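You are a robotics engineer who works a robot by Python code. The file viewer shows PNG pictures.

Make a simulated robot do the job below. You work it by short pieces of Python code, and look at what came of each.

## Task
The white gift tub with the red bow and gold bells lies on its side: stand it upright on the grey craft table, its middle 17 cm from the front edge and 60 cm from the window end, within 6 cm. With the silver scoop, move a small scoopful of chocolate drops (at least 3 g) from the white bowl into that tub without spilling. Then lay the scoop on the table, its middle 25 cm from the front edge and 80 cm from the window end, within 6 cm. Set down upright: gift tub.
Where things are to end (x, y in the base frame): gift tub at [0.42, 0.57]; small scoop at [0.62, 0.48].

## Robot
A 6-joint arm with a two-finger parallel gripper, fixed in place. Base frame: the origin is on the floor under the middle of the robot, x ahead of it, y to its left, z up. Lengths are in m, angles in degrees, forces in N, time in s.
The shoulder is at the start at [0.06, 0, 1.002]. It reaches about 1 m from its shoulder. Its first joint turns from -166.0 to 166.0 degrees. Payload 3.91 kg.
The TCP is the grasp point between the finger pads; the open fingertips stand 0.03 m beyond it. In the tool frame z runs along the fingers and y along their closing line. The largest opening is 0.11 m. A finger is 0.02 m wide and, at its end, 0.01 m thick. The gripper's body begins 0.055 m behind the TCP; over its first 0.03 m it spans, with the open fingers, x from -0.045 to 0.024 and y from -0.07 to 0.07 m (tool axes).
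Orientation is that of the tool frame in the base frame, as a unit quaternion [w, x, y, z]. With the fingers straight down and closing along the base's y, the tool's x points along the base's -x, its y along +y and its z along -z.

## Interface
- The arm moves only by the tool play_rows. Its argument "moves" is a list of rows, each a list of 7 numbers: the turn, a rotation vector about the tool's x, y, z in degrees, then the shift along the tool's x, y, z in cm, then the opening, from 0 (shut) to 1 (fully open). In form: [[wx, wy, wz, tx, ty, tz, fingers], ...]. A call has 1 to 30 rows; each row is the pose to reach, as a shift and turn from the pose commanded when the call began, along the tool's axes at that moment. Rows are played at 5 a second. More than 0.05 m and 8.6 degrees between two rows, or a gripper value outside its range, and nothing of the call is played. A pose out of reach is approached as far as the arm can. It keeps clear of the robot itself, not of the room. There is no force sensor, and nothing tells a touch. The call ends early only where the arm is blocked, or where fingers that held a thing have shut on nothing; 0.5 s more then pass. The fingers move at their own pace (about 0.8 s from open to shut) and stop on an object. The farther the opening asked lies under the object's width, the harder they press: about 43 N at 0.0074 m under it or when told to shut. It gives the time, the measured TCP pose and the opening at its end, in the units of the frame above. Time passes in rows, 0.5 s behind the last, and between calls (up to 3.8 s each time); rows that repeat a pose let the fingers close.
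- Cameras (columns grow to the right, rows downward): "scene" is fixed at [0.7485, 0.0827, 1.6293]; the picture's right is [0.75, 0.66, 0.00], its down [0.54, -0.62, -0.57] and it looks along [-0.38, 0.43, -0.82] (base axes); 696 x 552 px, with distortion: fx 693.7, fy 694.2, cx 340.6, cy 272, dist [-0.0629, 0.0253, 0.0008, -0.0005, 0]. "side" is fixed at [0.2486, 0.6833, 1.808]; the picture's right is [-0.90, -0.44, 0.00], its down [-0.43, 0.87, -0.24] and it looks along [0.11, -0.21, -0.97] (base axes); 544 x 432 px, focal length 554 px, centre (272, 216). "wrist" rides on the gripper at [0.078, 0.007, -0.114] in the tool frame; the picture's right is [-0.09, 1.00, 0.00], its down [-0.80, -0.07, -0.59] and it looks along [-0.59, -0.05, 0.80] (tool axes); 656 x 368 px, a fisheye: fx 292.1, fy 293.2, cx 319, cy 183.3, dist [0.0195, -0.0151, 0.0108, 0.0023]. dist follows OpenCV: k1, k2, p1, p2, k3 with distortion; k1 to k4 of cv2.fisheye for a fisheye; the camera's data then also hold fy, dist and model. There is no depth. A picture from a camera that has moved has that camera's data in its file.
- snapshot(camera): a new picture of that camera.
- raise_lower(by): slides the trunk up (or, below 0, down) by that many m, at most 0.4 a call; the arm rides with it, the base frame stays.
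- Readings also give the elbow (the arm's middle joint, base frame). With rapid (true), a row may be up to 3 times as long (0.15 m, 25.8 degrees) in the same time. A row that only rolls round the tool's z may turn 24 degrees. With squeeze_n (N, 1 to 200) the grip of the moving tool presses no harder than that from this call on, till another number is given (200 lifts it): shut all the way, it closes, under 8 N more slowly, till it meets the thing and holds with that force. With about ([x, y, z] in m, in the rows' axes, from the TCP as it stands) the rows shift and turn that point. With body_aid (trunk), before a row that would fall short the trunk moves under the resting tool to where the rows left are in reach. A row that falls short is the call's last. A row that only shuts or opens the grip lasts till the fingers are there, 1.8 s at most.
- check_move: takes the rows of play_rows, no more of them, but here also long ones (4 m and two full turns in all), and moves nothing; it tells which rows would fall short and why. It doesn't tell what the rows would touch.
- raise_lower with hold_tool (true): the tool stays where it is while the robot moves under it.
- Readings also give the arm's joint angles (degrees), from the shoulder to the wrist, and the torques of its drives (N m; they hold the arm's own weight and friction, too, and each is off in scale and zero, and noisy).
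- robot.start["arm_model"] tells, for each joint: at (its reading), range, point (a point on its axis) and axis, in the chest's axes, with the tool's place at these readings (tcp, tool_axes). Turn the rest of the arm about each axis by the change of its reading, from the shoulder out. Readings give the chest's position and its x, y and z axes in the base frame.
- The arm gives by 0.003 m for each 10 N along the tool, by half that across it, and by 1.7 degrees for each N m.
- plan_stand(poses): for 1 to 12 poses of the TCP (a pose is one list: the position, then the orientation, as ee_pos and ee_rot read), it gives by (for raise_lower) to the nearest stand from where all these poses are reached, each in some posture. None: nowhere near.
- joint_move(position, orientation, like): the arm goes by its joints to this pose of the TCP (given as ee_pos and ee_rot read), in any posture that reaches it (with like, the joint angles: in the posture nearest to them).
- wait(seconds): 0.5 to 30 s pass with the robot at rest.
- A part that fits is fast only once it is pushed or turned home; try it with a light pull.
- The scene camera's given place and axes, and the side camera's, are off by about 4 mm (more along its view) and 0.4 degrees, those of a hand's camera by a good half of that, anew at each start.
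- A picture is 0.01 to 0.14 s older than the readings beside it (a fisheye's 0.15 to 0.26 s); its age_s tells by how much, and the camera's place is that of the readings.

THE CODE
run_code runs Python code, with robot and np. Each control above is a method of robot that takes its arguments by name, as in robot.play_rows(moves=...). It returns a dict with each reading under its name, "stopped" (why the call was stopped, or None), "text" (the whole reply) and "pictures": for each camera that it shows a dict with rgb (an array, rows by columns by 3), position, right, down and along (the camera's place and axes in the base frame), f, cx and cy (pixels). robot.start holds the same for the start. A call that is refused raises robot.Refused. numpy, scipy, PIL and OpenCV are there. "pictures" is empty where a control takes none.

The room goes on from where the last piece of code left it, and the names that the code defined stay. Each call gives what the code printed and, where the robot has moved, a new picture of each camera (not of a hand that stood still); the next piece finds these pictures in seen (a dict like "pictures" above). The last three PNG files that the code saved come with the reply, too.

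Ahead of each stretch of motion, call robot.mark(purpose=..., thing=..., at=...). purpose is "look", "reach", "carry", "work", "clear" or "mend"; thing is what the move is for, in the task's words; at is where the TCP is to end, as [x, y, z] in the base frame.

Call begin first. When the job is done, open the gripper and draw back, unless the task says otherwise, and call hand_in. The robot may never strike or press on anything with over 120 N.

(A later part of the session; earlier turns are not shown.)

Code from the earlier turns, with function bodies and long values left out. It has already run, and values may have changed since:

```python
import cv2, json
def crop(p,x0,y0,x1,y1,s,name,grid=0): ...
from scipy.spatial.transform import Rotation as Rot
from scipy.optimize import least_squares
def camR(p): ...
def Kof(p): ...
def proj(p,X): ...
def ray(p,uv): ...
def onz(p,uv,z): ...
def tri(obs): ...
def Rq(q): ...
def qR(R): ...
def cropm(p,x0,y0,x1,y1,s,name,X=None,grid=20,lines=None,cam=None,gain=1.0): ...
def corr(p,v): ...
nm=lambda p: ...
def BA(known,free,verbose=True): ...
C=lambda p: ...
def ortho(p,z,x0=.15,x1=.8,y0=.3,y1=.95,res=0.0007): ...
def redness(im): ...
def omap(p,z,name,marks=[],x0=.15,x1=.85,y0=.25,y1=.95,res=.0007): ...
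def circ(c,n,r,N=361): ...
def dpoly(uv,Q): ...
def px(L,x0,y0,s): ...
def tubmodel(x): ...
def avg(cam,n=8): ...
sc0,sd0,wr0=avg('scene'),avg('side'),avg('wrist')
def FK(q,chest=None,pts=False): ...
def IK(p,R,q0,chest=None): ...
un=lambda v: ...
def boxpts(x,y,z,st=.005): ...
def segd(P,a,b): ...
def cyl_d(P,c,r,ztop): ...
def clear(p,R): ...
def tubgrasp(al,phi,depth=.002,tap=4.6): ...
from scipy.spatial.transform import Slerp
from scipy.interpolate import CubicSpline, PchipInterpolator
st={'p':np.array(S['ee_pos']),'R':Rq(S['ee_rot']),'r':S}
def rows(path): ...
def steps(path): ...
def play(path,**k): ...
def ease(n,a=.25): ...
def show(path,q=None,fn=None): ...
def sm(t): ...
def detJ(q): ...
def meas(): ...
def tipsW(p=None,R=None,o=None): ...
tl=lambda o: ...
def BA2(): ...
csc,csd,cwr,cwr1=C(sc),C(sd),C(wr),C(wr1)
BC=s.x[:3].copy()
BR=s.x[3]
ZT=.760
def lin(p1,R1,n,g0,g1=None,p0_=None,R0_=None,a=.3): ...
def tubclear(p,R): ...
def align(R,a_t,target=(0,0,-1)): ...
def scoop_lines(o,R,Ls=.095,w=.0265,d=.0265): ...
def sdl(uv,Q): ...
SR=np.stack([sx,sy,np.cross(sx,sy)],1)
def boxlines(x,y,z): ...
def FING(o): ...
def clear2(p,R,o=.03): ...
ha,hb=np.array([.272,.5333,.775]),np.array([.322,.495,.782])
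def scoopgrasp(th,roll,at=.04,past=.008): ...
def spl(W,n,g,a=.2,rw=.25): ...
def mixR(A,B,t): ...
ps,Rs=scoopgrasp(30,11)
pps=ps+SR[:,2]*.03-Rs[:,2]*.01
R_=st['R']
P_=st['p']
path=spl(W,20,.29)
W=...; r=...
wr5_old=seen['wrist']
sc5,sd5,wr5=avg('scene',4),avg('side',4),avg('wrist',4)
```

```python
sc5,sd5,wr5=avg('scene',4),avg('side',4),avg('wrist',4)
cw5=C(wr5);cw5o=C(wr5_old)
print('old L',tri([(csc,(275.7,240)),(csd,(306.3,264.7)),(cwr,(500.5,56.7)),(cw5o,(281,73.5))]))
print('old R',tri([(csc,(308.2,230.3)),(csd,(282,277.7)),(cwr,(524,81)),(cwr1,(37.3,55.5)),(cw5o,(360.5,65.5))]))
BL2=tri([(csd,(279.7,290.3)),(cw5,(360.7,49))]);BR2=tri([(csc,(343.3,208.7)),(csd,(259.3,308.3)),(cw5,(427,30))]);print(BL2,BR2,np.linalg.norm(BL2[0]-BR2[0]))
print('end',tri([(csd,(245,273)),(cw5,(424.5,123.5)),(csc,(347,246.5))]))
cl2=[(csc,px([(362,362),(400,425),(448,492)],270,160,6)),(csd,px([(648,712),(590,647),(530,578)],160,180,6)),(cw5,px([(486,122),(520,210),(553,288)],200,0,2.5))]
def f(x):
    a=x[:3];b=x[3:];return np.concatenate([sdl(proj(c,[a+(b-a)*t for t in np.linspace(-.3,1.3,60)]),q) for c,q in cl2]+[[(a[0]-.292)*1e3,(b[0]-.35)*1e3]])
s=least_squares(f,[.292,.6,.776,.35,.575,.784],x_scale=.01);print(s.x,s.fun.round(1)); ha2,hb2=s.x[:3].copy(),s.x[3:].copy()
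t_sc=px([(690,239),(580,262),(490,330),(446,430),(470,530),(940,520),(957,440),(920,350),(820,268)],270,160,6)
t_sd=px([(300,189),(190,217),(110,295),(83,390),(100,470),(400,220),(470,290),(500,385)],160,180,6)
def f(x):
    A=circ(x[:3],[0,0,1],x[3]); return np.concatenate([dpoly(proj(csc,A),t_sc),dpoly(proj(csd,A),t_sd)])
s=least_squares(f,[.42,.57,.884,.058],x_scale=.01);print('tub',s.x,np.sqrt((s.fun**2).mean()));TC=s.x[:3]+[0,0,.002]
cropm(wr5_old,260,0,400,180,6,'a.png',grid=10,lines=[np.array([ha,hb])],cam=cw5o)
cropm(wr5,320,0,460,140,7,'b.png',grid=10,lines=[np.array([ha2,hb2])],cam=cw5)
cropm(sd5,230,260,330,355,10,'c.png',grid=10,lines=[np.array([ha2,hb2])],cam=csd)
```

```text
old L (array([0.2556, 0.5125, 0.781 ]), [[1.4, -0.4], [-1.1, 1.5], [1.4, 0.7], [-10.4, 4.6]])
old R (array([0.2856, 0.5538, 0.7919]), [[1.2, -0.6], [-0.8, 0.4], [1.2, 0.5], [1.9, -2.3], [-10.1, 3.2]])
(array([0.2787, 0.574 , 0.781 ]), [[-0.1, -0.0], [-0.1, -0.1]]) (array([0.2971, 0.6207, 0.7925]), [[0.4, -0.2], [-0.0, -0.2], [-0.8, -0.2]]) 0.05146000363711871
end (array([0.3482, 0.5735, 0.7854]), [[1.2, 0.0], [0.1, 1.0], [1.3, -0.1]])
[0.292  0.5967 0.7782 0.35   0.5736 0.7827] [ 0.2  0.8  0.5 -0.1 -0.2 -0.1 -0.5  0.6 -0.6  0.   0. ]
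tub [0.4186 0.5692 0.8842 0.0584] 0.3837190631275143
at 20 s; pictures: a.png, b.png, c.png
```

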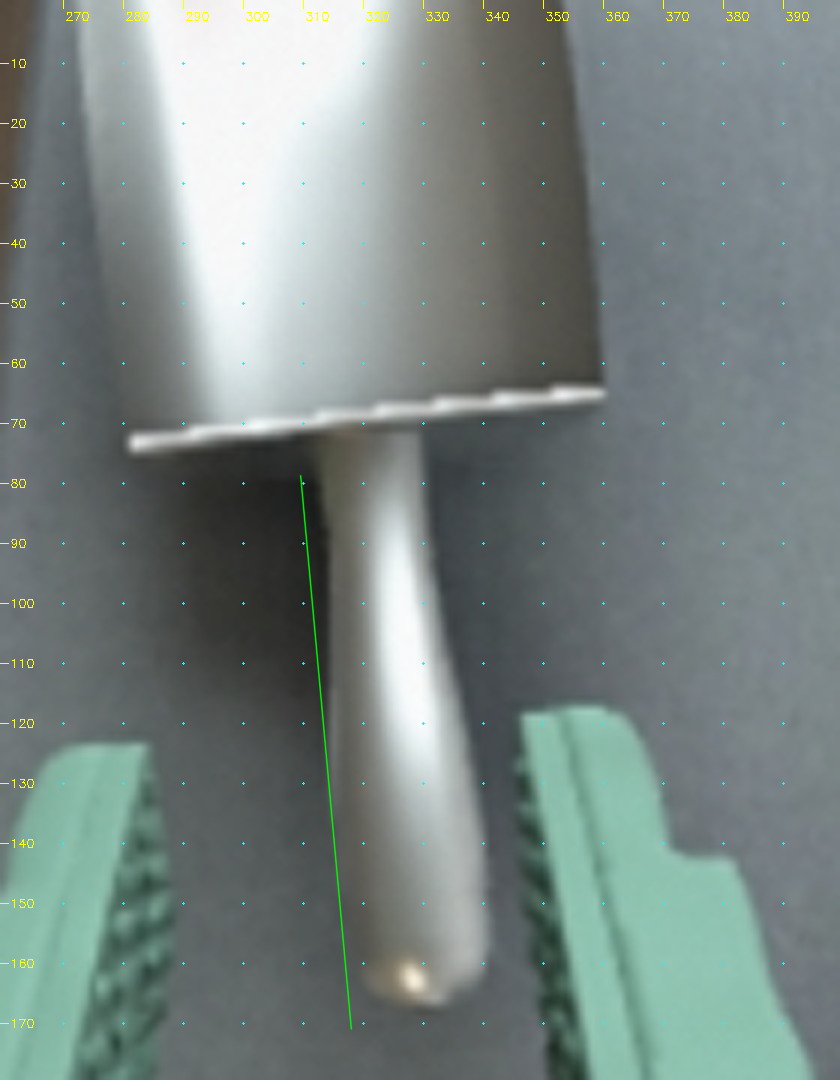

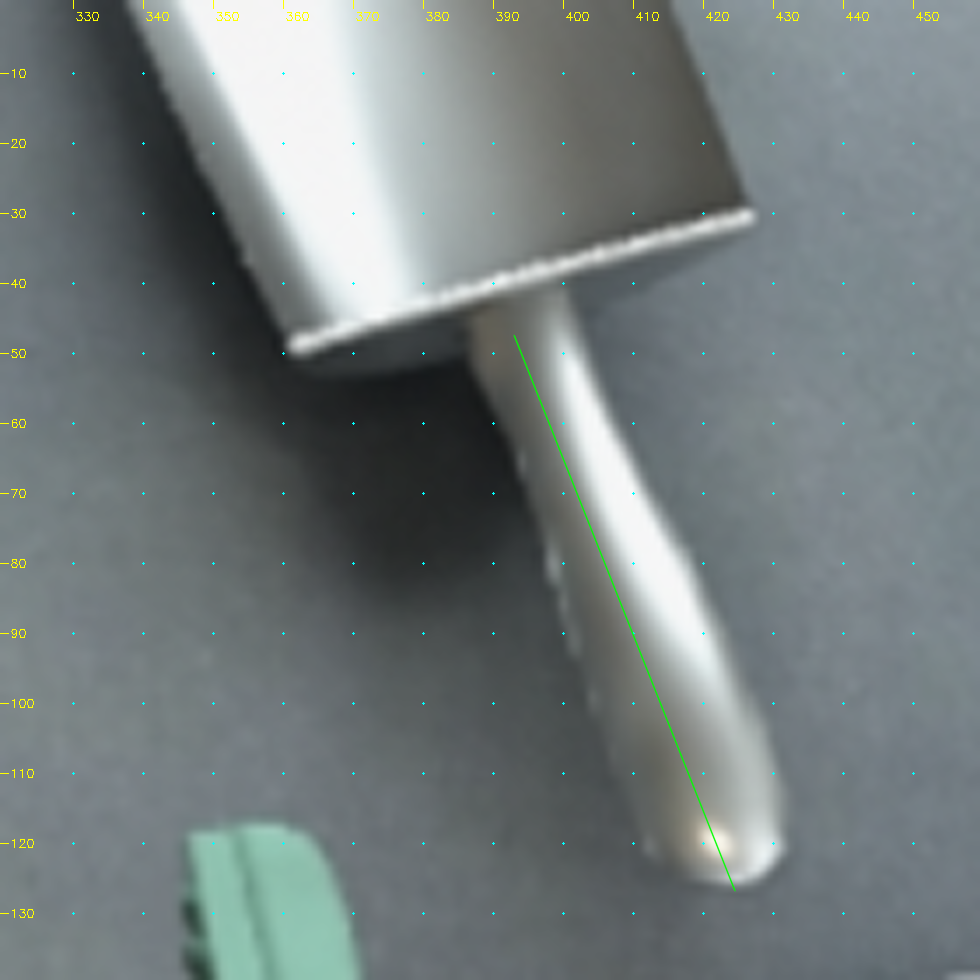

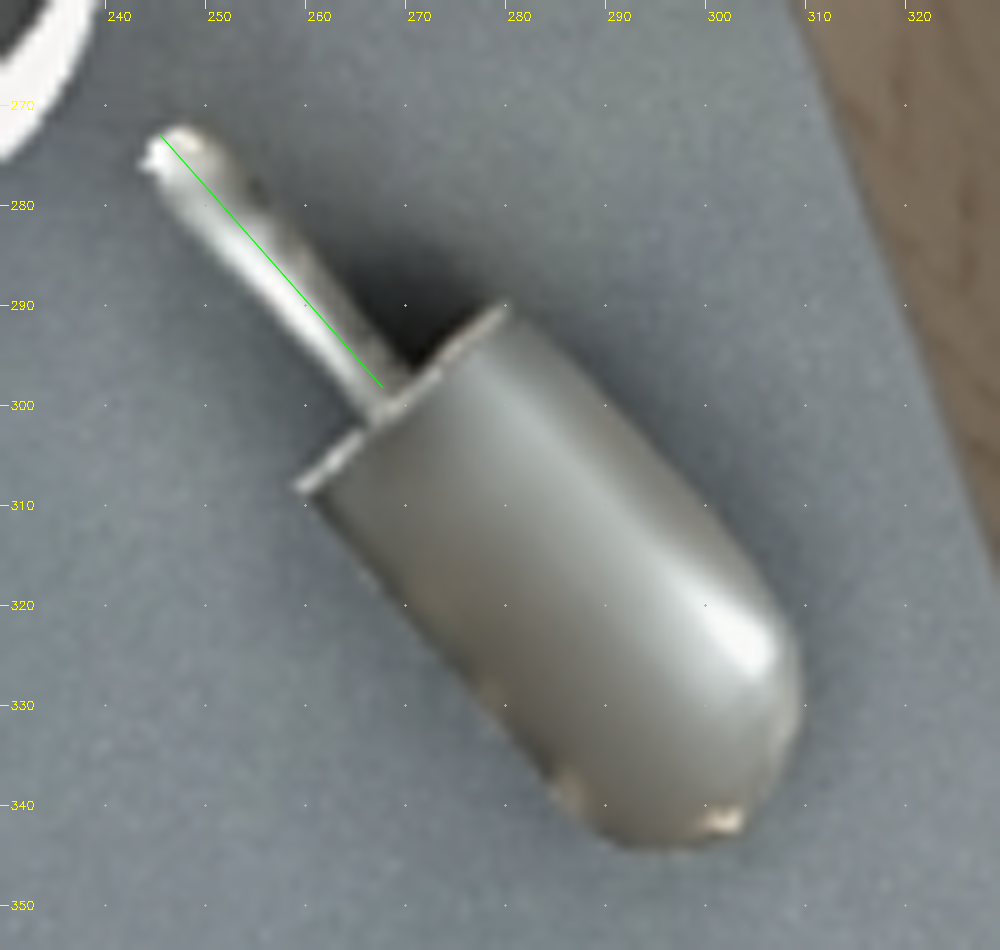

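```python
BL2,BR2=BL2[0],BR2[0]; so=(BL2+BR2)/2
d_=un(hb2-ha2); ha=ha2+d_*((so-ha2)@(d_*[1,1,0])); hb=ha+d_*.064
sx=un((ha-hb)*[1,1,0]); sy=un((BL2-BR2)-sx*((BL2-BR2)@sx)); SR=np.stack([sx,sy,np.cross(sx,sy)],1); print(so,ha,hb,np.degrees(np.arcsin(sy[2])))
print('tip',tri([(csc,(309.5,179.7)),(csd,(302.5,343.2))]),onz(csd,(302.5,343.2),.77))
ch=st['r']['chest position']
for at in(.032,.04):
  for th in(0,-5,-10,-15,-20):
    for roll in(12,18):
        p,R=scoopgrasp(th,roll,at=at,past=.009); q,e=IK(p,R,[-70,55,0,70,0,50,90],ch); print(at,th,roll,p,q.round(0),{k:float(v) for k,v in clear2(p,R).items()})
```

```text
[0.2879 0.5973 0.7867] [0.2882 0.5982 0.7779] [0.3476 0.5746 0.7825] -12.907872478244531
tip (array([0.2004, 0.6421, 0.7711]), [[-1.1, -0.1], [-1.0, 0.3]]) [0.1989 0.6408 0.77  ]
0.032 0 12 [0.3163 0.5823 0.8007] [-72.  59.   0.  71.  -1.  39.  95.] {'tub': 0.0, 'ftub': 0.031, 'bowl': 0.132, 'ftable': 0.0062}
0.032 0 18 [0.3155 0.5804 0.8002] [-73.  57.   0.  76.  -3.  29.  96.] {'tub': 0.002, 'ftub': 0.031, 'bowl': 0.128, 'ftable': 0.0039}
0.032 -5 12 [0.3146 0.583  0.8007] [-74.  59.   0.  72. -10.  38. 104.] {'tub': 0.006, 'ftub': 0.03, 'bowl': 0.139, 'ftable': 0.0054}
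0.032 -5 18 [0.3138 0.5811 0.8001] [-74.  58.   0.  77. -15.  28. 109.] {'tub': 0.009, 'ftub': 0.03, 'bowl': 0.135, 'ftable': 0.0031}
0.032 -10 12 [0.3129 0.5837 0.8004] [-76.  60.   0.  73. -19.  38. 112.] {'tub': 0.013, 'ftub': 0.03, 'bowl': 0.146, 'ftable': 0.0046}
0.032 -10 18 [0.3122 0.5818 0.7999] [-76.  58.   0.  79. -26.  29. 121.] {'tub': 0.016, 'ftub': 0.03, 'bowl': 0.142, 'ftable': 0.0024}
0.032 -15 12 [0.3113 0.5845 0.8   ] [-77.  60.   0.  74. -27.  40. 120.] {'tub': 0.02, 'ftub': 0.029, 'bowl': 0.153, 'ftable': 0.004}
0.032 -15 18 [0.3105 0.5826 0.7995] [-77.  59.   0.  80. -36.  31. 131.] {'tub': 0.024, 'ftub': 0.029, 'bowl': 0.149, 'ftable': 0.0017}
0.032 -20 12 [0.3097 0.5852 0.7995] [-79.  61.   0.  74. -34.  42. 127.] {'tub': 0.028, 'ftub': 0.028, 'bowl': 0.16, 'ftable': 0.0034}
0.032 -20 18 [0.309  0.5834 0.799 ] [-78.  60.   0.  80. -44.  34. 139.] {'tub': 0.031, 'ftub': 0.028, 'bowl': 0.156, 'ftable': 0.0012}
0.04 0 12 [0.3237 0.5794 0.8013] [-72.  59.   0.  70.  -1.  39.  94.] {'tub': 0.0, 'ftub': 0.023, 'bowl': 0.125, 'ftable': 0.0068}
0.04 0 18 [0.3229 0.5774 0.8007] [-72.  57.   0.  75.  -2.  29.  95.] {'tub': 0.0, 'ftub': 0.023, 'bowl': 0.121, 'ftable': 0.0045}
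0.04 -5 12 [0.322  0.5801 0.8012] [-73.  59.   0.  72. -10.  38. 103.] {'tub': 0.0, 'ftub': 0.022, 'bowl': 0.132, 'ftable': 0.006}
0.04 -5 18 [0.3212 0.5781 0.8007] [-73.  58.   0.  77. -14.  28. 107.] {'tub': 0.002, 'ftub': 0.022, 'bowl': 0.128, 'ftable': 0.0037}
0.04 -10 12 [0.3203 0.5808 0.801 ] [-75.  59.   0.  73. -19.  38. 111.] {'tub': 0.005, 'ftub': 0.022, 'bowl': 0.139, 'ftable': 0.0052}
0.04 -10 18 [0.3196 0.5788 0.8004] [-75.  58.   0.  79. -26.  29. 119.] {'tub': 0.009, 'ftub': 0.022, 'bowl': 0.135, 'ftable': 0.003}
0.04 -15 12 [0.3187 0.5815 0.8006] [-77.  60.   0.  74. -27.  39. 120.] {'tub': 0.013, 'ftub': 0.021, 'bowl': 0.146, 'ftable': 0.0045}
0.04 -15 18 [0.318  0.5796 0.8001] [-76.  59.   0.  80. -36.  30. 130.] {'tub': 0.016, 'ftub': 0.021, 'bowl': 0.142, 'ftable': 0.0023}
0.04 -20 12 [0.3171 0.5823 0.8001] [-78.  61.   0.  74. -34.  42. 127.] {'tub': 0.02, 'ftub': 0.02, 'bowl': 0.153, 'ftable': 0.004}
0.04 -20 18 [0.3164 0.5804 0.7995] [-78.  60.   0.  80. -44.  34. 138.] {'tub': 0.024, 'ftub': 0.02, 'bowl': 0.149, 'ftable': 0.0018}
at 20 s; pictures: none, as the robot has not moved
```

```python
ps,Rs=scoopgrasp(-12,13,at=.038,past=.010); print(ps,clear2(ps,Rs))
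# level of the drops by stereo
def g(im): im=cv2.cvtColor(im,cv2.COLOR_RGB2GRAY).astype(float); return im-cv2.GaussianBlur(im,(0,0),14)
zs=np.arange(.775,.815,.001);M=[]
for z in zs:
    a=g(ortho(C(sc0),z,BC[0]-.07,BC[0]+.07,BC[1]-.07,BC[1]+.07));b=g(ortho(C(sd0),z,BC[0]-.07,BC[0]+.07,BC[1]-.07,BC[1]+.07))
    bl=lambda v:cv2.GaussianBlur(v,(0,0),12); M.append(bl(a*b)/np.sqrt(bl(a*a)*bl(b*b)))
M=np.array(M);print(zs[M.argmax(0)][40:170:20,40:170:20]);print(M.max(0)[40:170:20,40:170:20].round(2))
# scoop in the tool frame
So_t=Rs.T@(so-ps);SR_t=Rs.T@SR
TIP=np.array([.098,0,-.016])
def Rsc(yaw,pitch,roll=0): return Rot.from_euler('ZYX',[yaw,pitch,roll],degrees=True).as_matrix()
def tool_for(tip,yaw,pitch,roll=0,ref=None):
    Q=Rsc(yaw,pitch,roll);o=np.array(tip)-Q@(TIP if ref is None else np.array(ref));R=Q@SR_t.T;return o-R@So_t,R
YW=155;hd=np.array([np.cos(np.radians(YW)),np.sin(np.radians(YW)),0]);B0=np.array([BC[0],BC[1],0])
q=np.array([-60,55,0,70,-60,60,140.])
for s_,z,pt in[(-.03,.83,45),(-.03,.80,52),(-.01,.78,48),(.025,.779,35),(.045,.79,22),(.05,.84,-8)]:
    p,R=tool_for(B0+hd*s_+[0,0,z],YW,pt);q,e=IK(p,R,q,ch);print(s_,z,pt,p,q.round(0),round(e,1),{k:float(v) for k,v in clear2(p,R,.014).items()})
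for z,pt in[(.92,-8),(.9,20),(.875,50)]:
    p,R=tool_for([TC[0],TC[1],z],YW,pt);q,e=IK(p,R,q,ch);print(z,pt,p,q.round(0),round(e,1),{k:float(v) for k,v in clear2(p,R,.014).items()})
pps=ps-Rs[:,2]*.032
R_=st['R'];P_=st['p']
W=[(np.array([.293,.537,.846]),mixR(R_,Rs,.6)),(pps,Rs)]
path=spl(W,10,.29,a=.3);print(steps(path));show(path,fn=clear2)
```

```text
[0.318  0.5816 0.7997] {'tub': np.float64(0.01), 'ftub': np.float64(0.023), 'bowl': np.float64(0.142), 'ftable': np.float64(0.0034)}
[[0.781 0.802 0.8   0.799 0.799 0.794 0.794]
 [0.802 0.8   0.8   0.796 0.795 0.795 0.795]
 [0.801 0.8   0.799 0.797 0.795 0.796 0.796]
 [0.799 0.793 0.793 0.793 0.794 0.795 0.794]
 [0.794 0.794 0.794 0.793 0.793 0.794 0.795]
 [0.794 0.794 0.794 0.794 0.794 0.795 0.795]
 [0.814 0.794 0.794 0.794 0.795 0.794 0.794]]
[[0.4  0.5  0.53 0.6  0.5  0.55 0.65]
 [0.62 0.64 0.7  0.59 0.66 0.65 0.67]
 [0.71 0.64 0.55 0.44 0.55 0.65 0.59]
 [0.49 0.56 0.64 0.58 0.64 0.68 0.67]
 [0.46 0.61 0.6  0.59 0.67 0.71 0.65]
 [0.61 0.66 0.67 0.7  0.74 0.77 0.65]
 [0.48 0.65 0.72 0.66 0.59 0.62 0.53]]
-0.03 0.83 45 [0.58  0.345 0.944] [-51.  51.   0.  87. -75.  57. 129.] 0.0 {'tub': 0.084, 'ftub': 0.18, 'bowl': 0.089, 'ftable': 0.1592}
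-0.03 0.8 52 [0.5669 0.3511 0.922 ] [-52.  54.   0.  89. -83.  62. 139.] 0.0 {'tub': 0.059, 'ftub': 0.156, 'bowl': 0.051, 'ftable': 0.1398}
-0.01 0.78 48 [0.5564 0.356  0.8976] [-53.  56.   0.  89. -80.  59. 139.] 0.0 {'tub': 0.053, 'ftub': 0.142, 'bowl': 0.036, 'ftable': 0.1139}
0.025 0.779 35 [0.5471 0.3603 0.8787] [-53.  54.   0.  88. -67.  51. 129.] 0.0 {'tub': 0.054, 'ftub': 0.137, 'bowl': 0.048, 'ftable': 0.0909}
0.045 0.79 22 [0.5472 0.3603 0.8666] [-51.  53.   0.  84. -49.  46. 113.] 0.0 {'tub': 0.064, 'ftub': 0.143, 'bowl': 0.068, 'ftable': 0.0762}
0.05 0.84 -8 [0.5639 0.3525 0.8508] [-42.  55.   0.  67.  -4.  56.  70.] 0.0 {'tub': 0.114, 'ftub': 0.18, 'bowl': 0.079, 'ftable': 0.0602}
0.92 -8 [0.5404 0.5118 0.9308] [-53.  61.   0.  41.  -4.  77.  79.] 0.0 {'tub': 0.108, 'ftub': 0.069, 'bowl': 0.159, 'ftable': 0.1402}
0.9 20 [0.5215 0.5206 0.9727] [-62.  57.   0.  52. -34.  72.  98.] 0.0 {'tub': 0.118, 'ftub': 0.084, 'bowl': 0.184, 'ftable': 0.182}
0.875 50 [0.4747 0.5424 0.9949] [-70.  60.   0.  59. -63.  81. 118.] 0.0 {'tub': 0.069, 'ftub': 0.089, 'bowl': 0.192, 'ftable': 0.2119}
(np.float64(0.015156515430983808), np.float64(6.160826671508113))
[0.3085 0.4924 0.8369] 0.29 [-58.  49.   0.  81.  42.  44.  62.] 0.0 {'tub': 0.021, 'ftub': 0.044, 'bowl': 0.075, 'ftable': 0.0415}
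[0.3051 0.4978 0.8392] 0.29 [-60.  49.   0.  82.  38.  42.  66.] 0.0 {'tub': 0.019, 'ftub': 0.044, 'bowl': 0.085, 'ftable': 0.0434}
[0.2999 0.5068 0.8427] 0.29 [-64.  48.   0.  82.  31.  39.  73.] 0.0 {'tub': 0.019, 'ftub': 0.044, 'bowl': 0.099, 'ftable': 0.0465}
[0.2951 0.518  0.8457] 0.29 [-67.  48.   0.  82.  21.  37.  82.] 0.0 {'tub': 0.025, 'ftub': 0.045, 'bowl': 0.115, 'ftable': 0.0493}
[0.2928 0.5299 0.8467] 0.29 [-71.  49.   0.  82.  10.  36.  91.] 0.0 {'tub': 0.03, 'ftub': 0.045, 'bowl': 0.128, 'ftable': 0.0506}
[0.294  0.5426 0.8448] 0.29 [-73.  50.   0.  81.  -0.  36. 100.] 0.0 {'tub': 0.033, 'ftub': 0.043, 'bowl': 0.138, 'ftable': 0.0494}
[0.2987 0.5562 0.8401] 0.29 [-75.  52.   0.  79. -10.  37. 107.] 0.0 {'tub': 0.031, 'ftub': 0.038, 'bowl': 0.146, 'ftable': 0.0445}
[0.3042 0.568  0.8348] 0.29 [-76.  54.   0.  77. -17.  38. 112.] 0.0 {'tub': 0.026, 'ftub': 0.033, 'bowl': 0.151, 'ftable': 0.0388}
[0.3079 0.5752 0.8314] 0.29 [-76.  56.   0.  76. -21.  39. 115.] 0.0 {'tub': 0.024, 'ftub': 0.03, 'bowl': 0.155, 'ftable': 0.0352}
[0.3092 0.5775 0.8302] 0.29 [-77.  56.   0.  76. -22.  39. 116.] 0.0 {'tub': 0.023, 'ftub': 0.03, 'bowl': 0.156, 'ftable': 0.0339}
at 20 s; pictures: none, as the robot has not moved
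```

```python
robot.mark(purpose='reach',thing='silver scoop',at=ps.tolist())
r=play(path)
sc6,sd6,wr6=avg('scene',3),avg('side',3),avg('wrist',3)
cropm(wr6,230,20,410,215,5,'a.png',np.vstack([BL2,BR2,tipsW(ps,Rs,.0325)]),grid=10,lines=[np.array([ha,hb])],cam=C(wr6))
cropm(sd6,200,230,340,360,7,'b.png',tipsW(),grid=10,lines=[np.array([ha,hb])],cam=csd)
```

```text
clock: 22.6
ee_pos: [0.3091, 0.5767, 0.8301]
ee_rot: [0.125, 0.199, 0.968, 0.092]
opening: 0.0325
joint angles: [-76.5, 55.6, 0.0, 76.3, -22.3, 39.0, 116.1]
joint torques: [-0.93, -35.84, 0.06, -6.94, -1.25, -0.21, 0.11]
elbow: [0.1341, 0.3191, 1.2866]
joints allow a turn about the tool's z of: [50.0, -290.0]
trunk travel left (down, up): [-0.417, 0.123]
chest position: [-0.0009, 0.0016, 1.0012]
chest axes: [[1.0, 0.0, -0.0001], [0.0, 1.0, -0.0022], [0.0001, 0.0022, 1.0]]
err mm [-0.0909 -0.8363 -0.0903] deg [ 0.0896 -0.2117 -0.1788] None
at 23 s; pictures: scene, wrist, side, a.png, b.png
```

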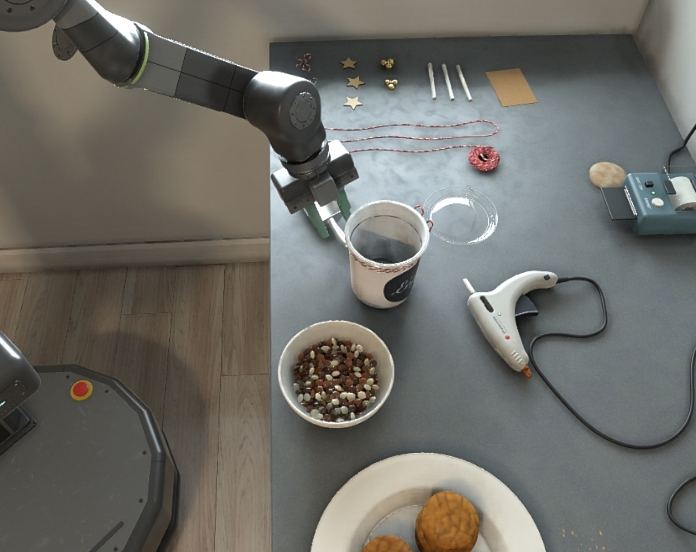

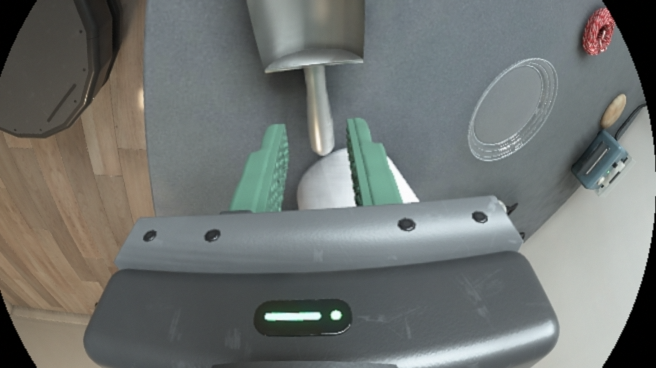

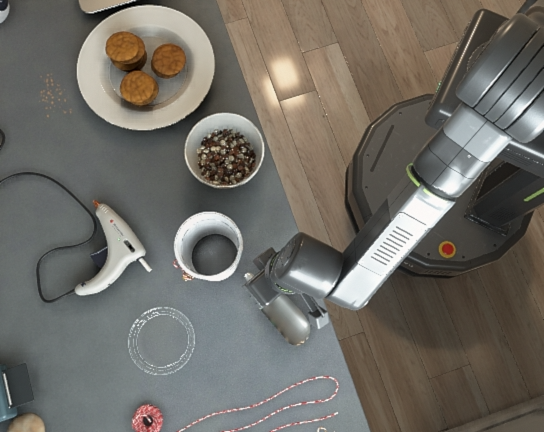

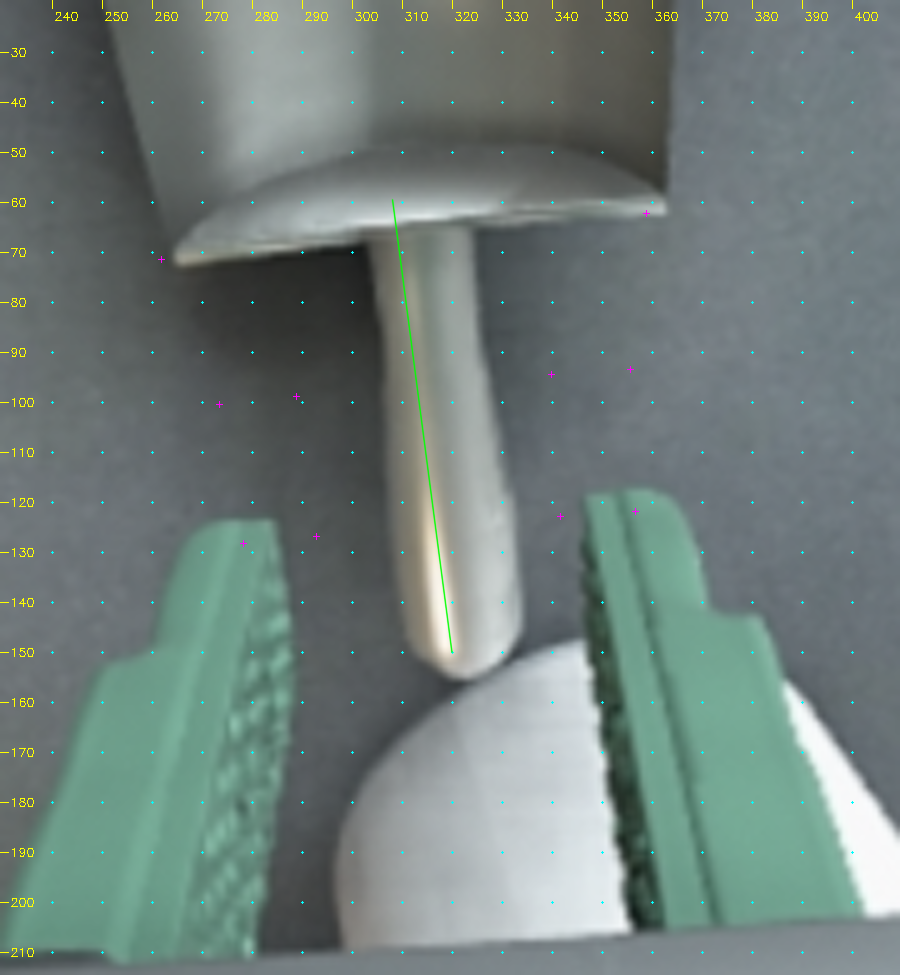

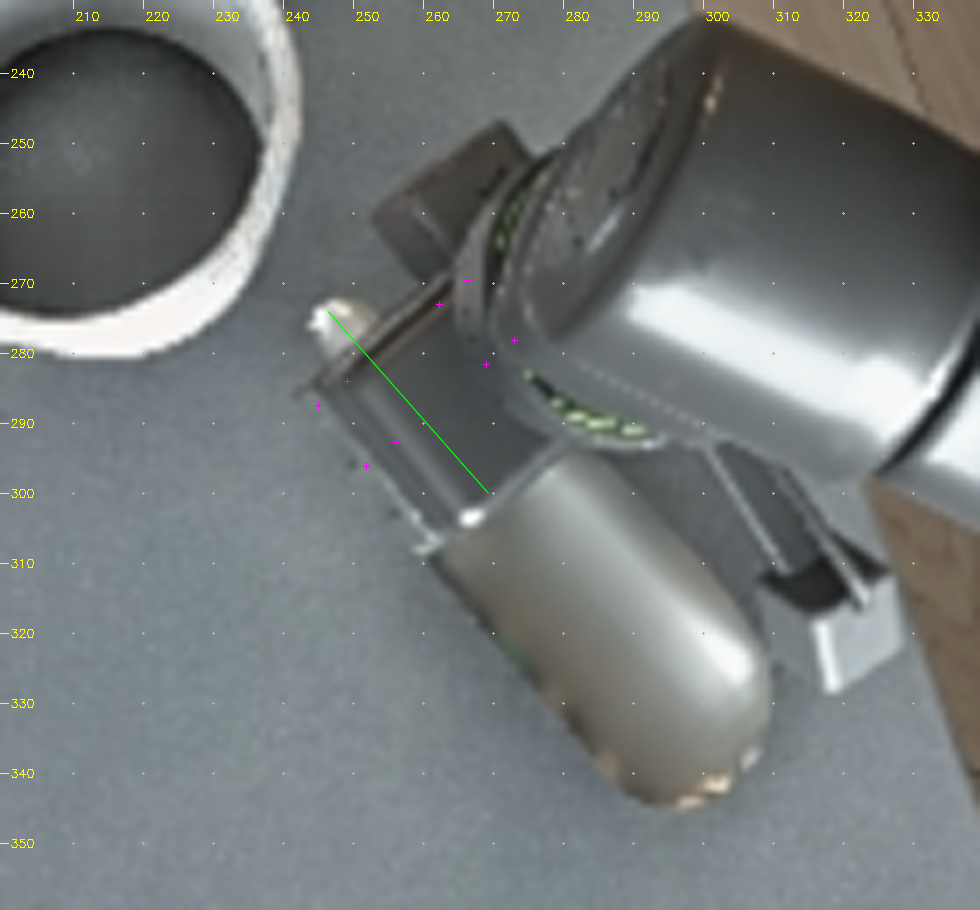

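```python
ps=ps+Rs[:,1]*.002
robot.mark(purpose='reach',thing='silver scoop',at=ps.tolist())
r=play(lin(ps,Rs,5,.29,.25,a=.4)+[(ps,Rs,0)],squeeze_n=200)
sc7,sd7,wr7=avg('scene',3),avg('side',3),avg('wrist',3)
cropm(wr7,220,0,410,215,5,'a.png',np.vstack([BL2,BR2,tipsW()]),grid=10,lines=[np.array([ha,hb])],cam=C(wr7))
```

```text
clock: 24.6
ee_pos: [0.3199, 0.5816, 0.8018]
ee_rot: [0.124, 0.199, 0.968, 0.09]
opening: 0.0157
joint angles: [-75.7, 59.3, 0.0, 74.5, -23.1, 37.1, 116.3]
joint torques: [-0.22, -36.16, -0.08, -6.79, -1.15, -0.14, 0.12]
elbow: [0.1462, 0.3363, 1.2667]
joints allow a turn about the tool's z of: [50.0, -290.0]
trunk travel left (down, up): [-0.417, 0.123]
chest position: [-0.0009, 0.0016, 1.0012]
chest axes: [[1.0, 0.0, -0.0001], [0.0, 1.0, -0.0022], [0.0001, 0.0022, 1.0]]
err mm [ 1.2051 -1.8318  1.6583] deg [-0.1096 -0.0555 -0.1966] None
at 25 s; pictures: scene, wrist, side, a.png
```

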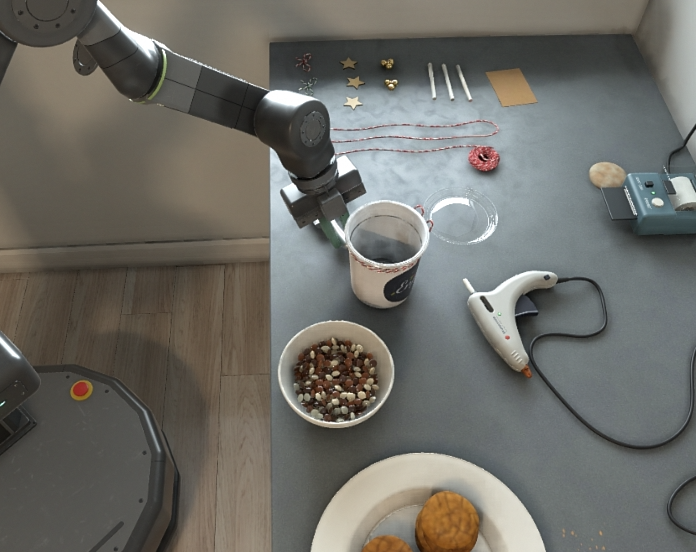

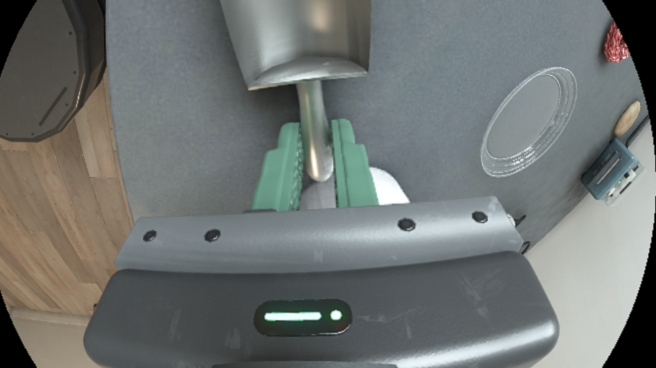

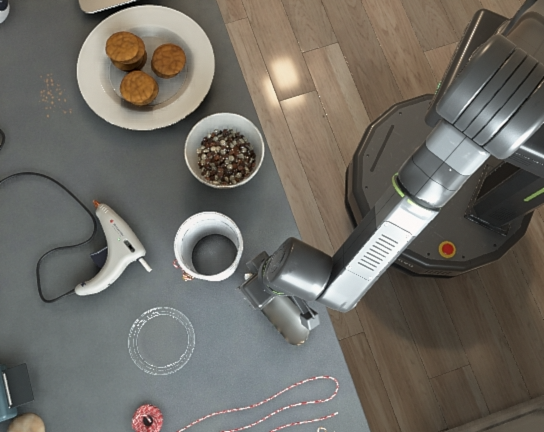

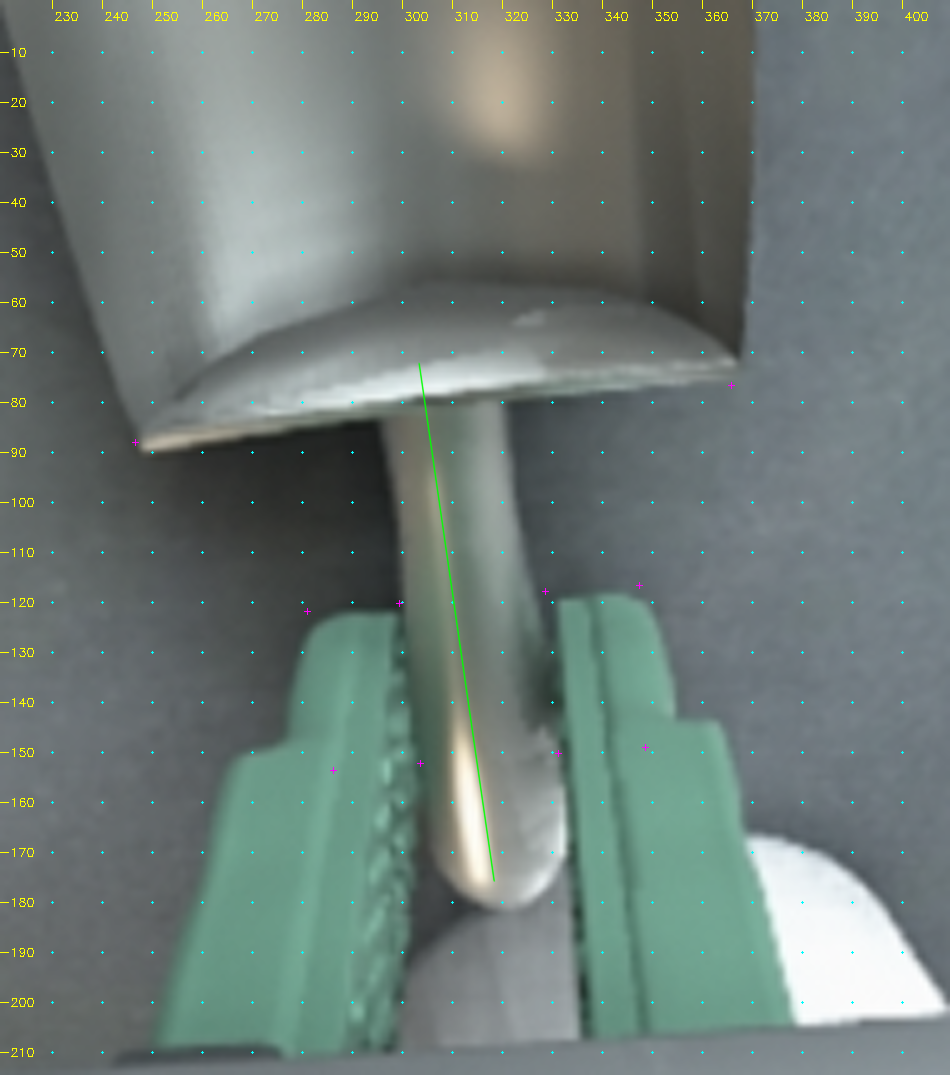

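```python
So_t=Rs.T@(so-(ps-Rs[:,1]*.002));SR_t=Rs.T@SR
def scoop_pts():
    L=[]
    for x in np.linspace(0,.098,26):
        t=np.linspace(0,np.pi,21); k=np.clip((x-.06)/.038,0,1)
        P=np.stack([np.full(21,x),.0275*np.cos(t)*np.sqrt(1-.9*k*k),-.0265*np.sin(t)],1); P[:,2]=P[:,2]*(1-k*k)+(-.016)*k*k;L.append(P)
    for x in np.linspace(-.066,0,14): L.append(circ([x,0,-.009-x*.07],[1,0,0],.008,12))
    return np.vstack(L)
SP=scoop_pts()
def scW(p,R,P=None): return p+(So_t+(SP if P is None else np.atleast_2d(P))@SR_t.T)@R.T
def clear3(p,R):
    P=scW(p,R);c=clear2(p,R,.016)
    return dict(h_tub=min(c['tub'],c['ftub']),h_bowl=c['bowl'],s_tub=cyl_d(P,TC,.059,TC[2]).min().round(3),s_bowl=cyl_d(np.vstack([P,p+FING(.016)@R.T]),BC,BR,BC[2]).min().round(3),s_tab=(P[:,2].min()-ZT).round(3))
YW=152;hd=np.array([np.cos(np.radians(YW)),np.sin(np.radians(YW)),0])
pb,Rb=tool_for(B0-hd*.03+[0,0,.838],YW,46)
P_,R_=st['p'],st['R']
W=[(P_+[-.008,-.008,.03],R_),(np.array([.318,.52,.875]),mixR(R_,Rb,.1)),(np.array([.39,.45,.91]),mixR(R_,Rb,.3)),(np.array([.5,.385,.948]),mixR(R_,Rb,.65)),(pb,Rb)]
path=spl(W,19,0);print(steps(path));show(path,fn=clear3);print(robot.check_move(moves=rows(path))['text'])
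```

```text
(np.float64(0.03233827503108166), np.float64(4.644012765496211))
[0.3175 0.5827 0.8043] 0 [-76.  59.   0.  74. -23.  37. 116.] 0.0 {'h_tub': 0.011, 'h_bowl': 0.145, 's_tub': 0.009, 's_bowl': 0.152, 's_tab': 0.005}
[0.314  0.5802 0.8166] 0 [-76.  58.   0.  75. -22.  38. 116.] 0.0 {'h_tub': 0.014, 'h_bowl': 0.149, 's_tub': 0.012, 's_bowl': 0.153, 's_tab': 0.017}
[0.3098 0.5726 0.8352] 0 [-76.  55.   0.  77. -22.  39. 116.] 0.0 {'h_tub': 0.026, 'h_bowl': 0.155, 's_tub': 0.015, 's_bowl': 0.149, 's_tab': 0.036}
[0.3092 0.5528 0.8556] 0 [-76.  52.   0.  80. -24.  40. 117.] 0.0 {'h_tub': 0.026, 'h_bowl': 0.157, 's_tub': 0.018, 's_bowl': 0.136, 's_tab': 0.054}
[0.3156 0.5257 0.872 ] 0 [-76.  48.   0.  84. -27.  41. 119.] 0.0 {'h_tub': 0.024, 'h_bowl': 0.156, 's_tub': 0.022, 's_bowl': 0.115, 's_tab': 0.066}
[0.3293 0.5009 0.8845] 0 [-74.  46.   0.  87. -30.  42. 120.] 0.0 {'h_tub': 0.025, 'h_bowl': 0.153, 's_tub': 0.03, 's_bowl': 0.093, 's_tab': 0.074}
[0.3486 0.4801 0.8946] 0 [-72.  45.   0.  89. -33.  43. 120.] 0.0 {'h_tub': 0.029, 'h_bowl': 0.148, 's_tub': 0.039, 's_bowl': 0.075, 's_tab': 0.08}
[0.3713 0.4624 0.9033] 0 [-70.  44.   0.  90. -36.  44. 120.] 0.0 {'h_tub': 0.035, 'h_bowl': 0.144, 's_tub': 0.033, 's_bowl': 0.065, 's_tab': 0.084}
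[0.3954 0.4465 0.912 ] 0 [-68.  43.   0.  90. -39.  45. 120.] 0.0 {'h_tub': 0.045, 'h_bowl': 0.142, 's_tub': 0.032, 's_bowl': 0.06, 's_tab': 0.088}
[0.4194 0.4317 0.9211] 0 [-65.  43.   0.  90. -42.  47. 120.] 0.0 {'h_tub': 0.062, 'h_bowl': 0.138, 's_tub': 0.035, 's_bowl': 0.054, 's_tab': 0.092}
[0.4429 0.4177 0.9302] 0 [-63.  43.   0.  90. -45.  48. 120.] 0.0 {'h_tub': 0.081, 'h_bowl': 0.137, 's_tub': 0.037, 's_bowl': 0.051, 's_tab': 0.096}
[0.466  0.4044 0.9385] 0 [-61.  43.   0.  89. -49.  50. 120.] 0.0 {'h_tub': 0.092, 'h_bowl': 0.139, 's_tub': 0.043, 's_bowl': 0.044, 's_tab': 0.098}
[0.4885 0.3915 0.9453] 0 [-59.  44.   0.  89. -53.  52. 121.] 0.0 {'h_tub': 0.087, 'h_bowl': 0.142, 's_tub': 0.054, 's_bowl': 0.035, 's_tab': 0.098}
[0.5105 0.379  0.9499] 0 [-57.  45.   0.  88. -58.  54. 123.] 0.0 {'h_tub': 0.083, 'h_bowl': 0.133, 's_tub': 0.071, 's_bowl': 0.03, 's_tab': 0.095}
[0.5319 0.3666 0.9523] 0 [-55.  46.   0.  88. -63.  56. 124.] 0.0 {'h_tub': 0.081, 'h_bowl': 0.12, 's_tub': 0.092, 's_bowl': 0.025, 's_tab': 0.09}
[0.5512 0.3555 0.9531] 0 [-54.  48.   0.  87. -67.  58. 126.] 0.0 {'h_tub': 0.083, 'h_bowl': 0.109, 's_tub': 0.115, 's_bowl': 0.02, 's_tab': 0.085}
[0.5649 0.3475 0.9533] 0 [-52.  49.   0.  87. -71.  59. 128.] 0.0 {'h_tub': 0.085, 'h_bowl': 0.102, 's_tub': 0.133, 's_bowl': 0.016, 's_tab': 0.081}
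[0.5731 0.3427 0.9532] 0 [-51.  50.   0.  86. -73.  60. 129.] 0.0 {'h_tub': 0.085, 'h_bowl': 0.098, 's_tub': 0.144, 's_bowl': 0.013, 's_tab': 0.079}
[0.5758 0.3411 0.9532] 0 [-51.  50.   0.  86. -73.  60. 129.] 0.0 {'h_tub': 0.085, 'h_bowl': 0.096, 's_tub': 0.148, 's_bowl': 0.013, 's_tab': 0.078}
every row is in reach
at 25 s; pictures: scene, wrist, side
```

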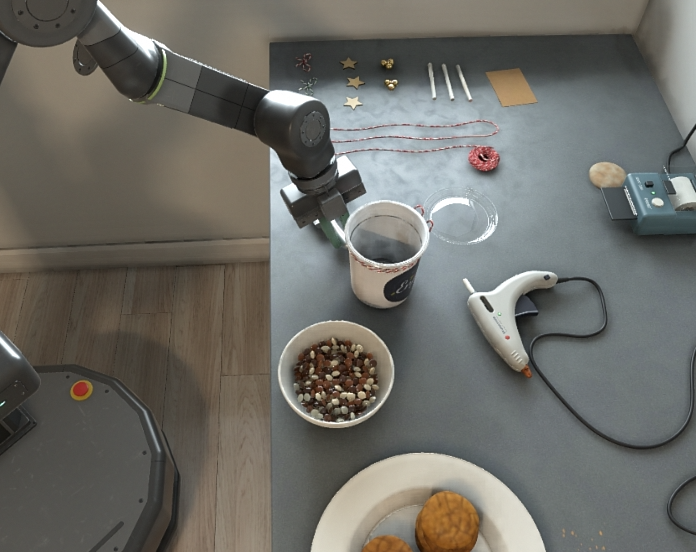

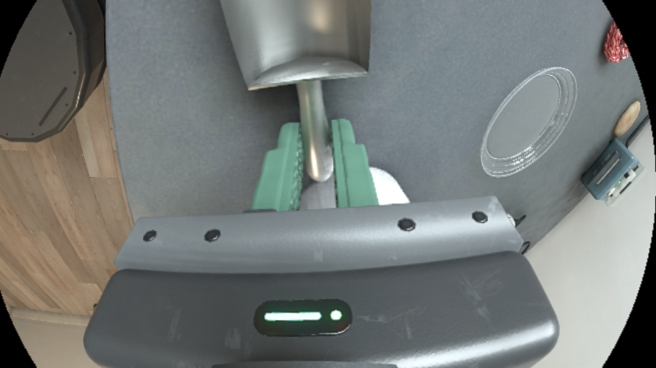

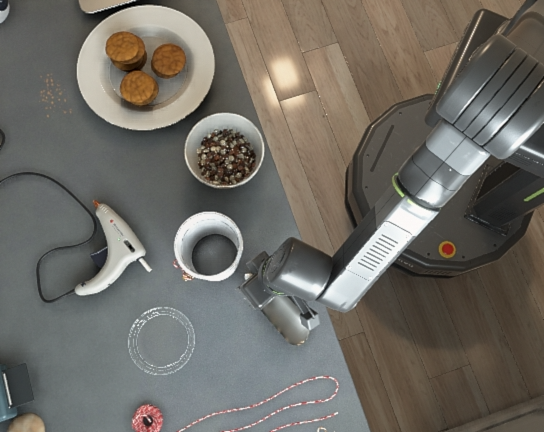

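```python
W=[(P_+[-.011,-.008,.03],R_),(np.array([.313,.518,.877]),mixR(R_,Rb,.1)),(np.array([.39,.448,.912]),mixR(R_,Rb,.3)),(np.array([.5,.385,.95]),mixR(R_,Rb,.65)),(pb,Rb)]
robot.mark(purpose='carry',thing='silver scoop',at=pb.tolist())
r=play(spl(W,19,0))
def scl(p,R): return scoop_lines(p+R@So_t,R@SR_t,Ls=.07,d=.026)
def look(tag=None):
    a,b,c=avg('scene',4),avg('side',4),avg('wrist',4); return a,b,c
sc8,sd8,wr8=look();pm,Rm,_=meas()
L=scl(pm,Rm)+[circ(BC,[0,0,1],BR)];X=scW(pm,Rm,TIP)
cropm(sc8,265,300,430,470,6,'a.png',X,grid=10,lines=L,cam=csc)
cropm(sd8,130,50,280,200,7,'b.png',X,grid=10,lines=L,cam=csd)
cropm(wr8,220,0,410,215,5,'c.png',grid=10,lines=L,cam=C(wr8))
```

```text
clock: 28.9
ee_pos: [0.578, 0.3414, 0.9537]
ee_rot: [0.473, 0.21, 0.848, -0.116]
opening: 0.0156
joint angles: [-51.1, 50.2, 0.0, 86.4, -73.9, 60.2, 129.4]
joint torques: [0.21, -33.4, -0.02, -6.73, -1.04, 0.39, 0.05]
elbow: [0.2506, 0.2317, 1.3148]
joints allow a turn about the tool's z of: [40.0, -300.0]
trunk travel left (down, up): [-0.417, 0.123]
chest position: [-0.0001, 0.001, 1.0012]
chest axes: [[1.0, 0.0, -0.0009], [0.0, 1.0, -0.0016], [0.0009, 0.0016, 1.0]]
err mm [2.2078 0.2907 0.4731] deg [-0.0884 -0.2663  0.1768] None
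at 29 s; pictures: scene, wrist, side, a.png, b.png, c.png
```

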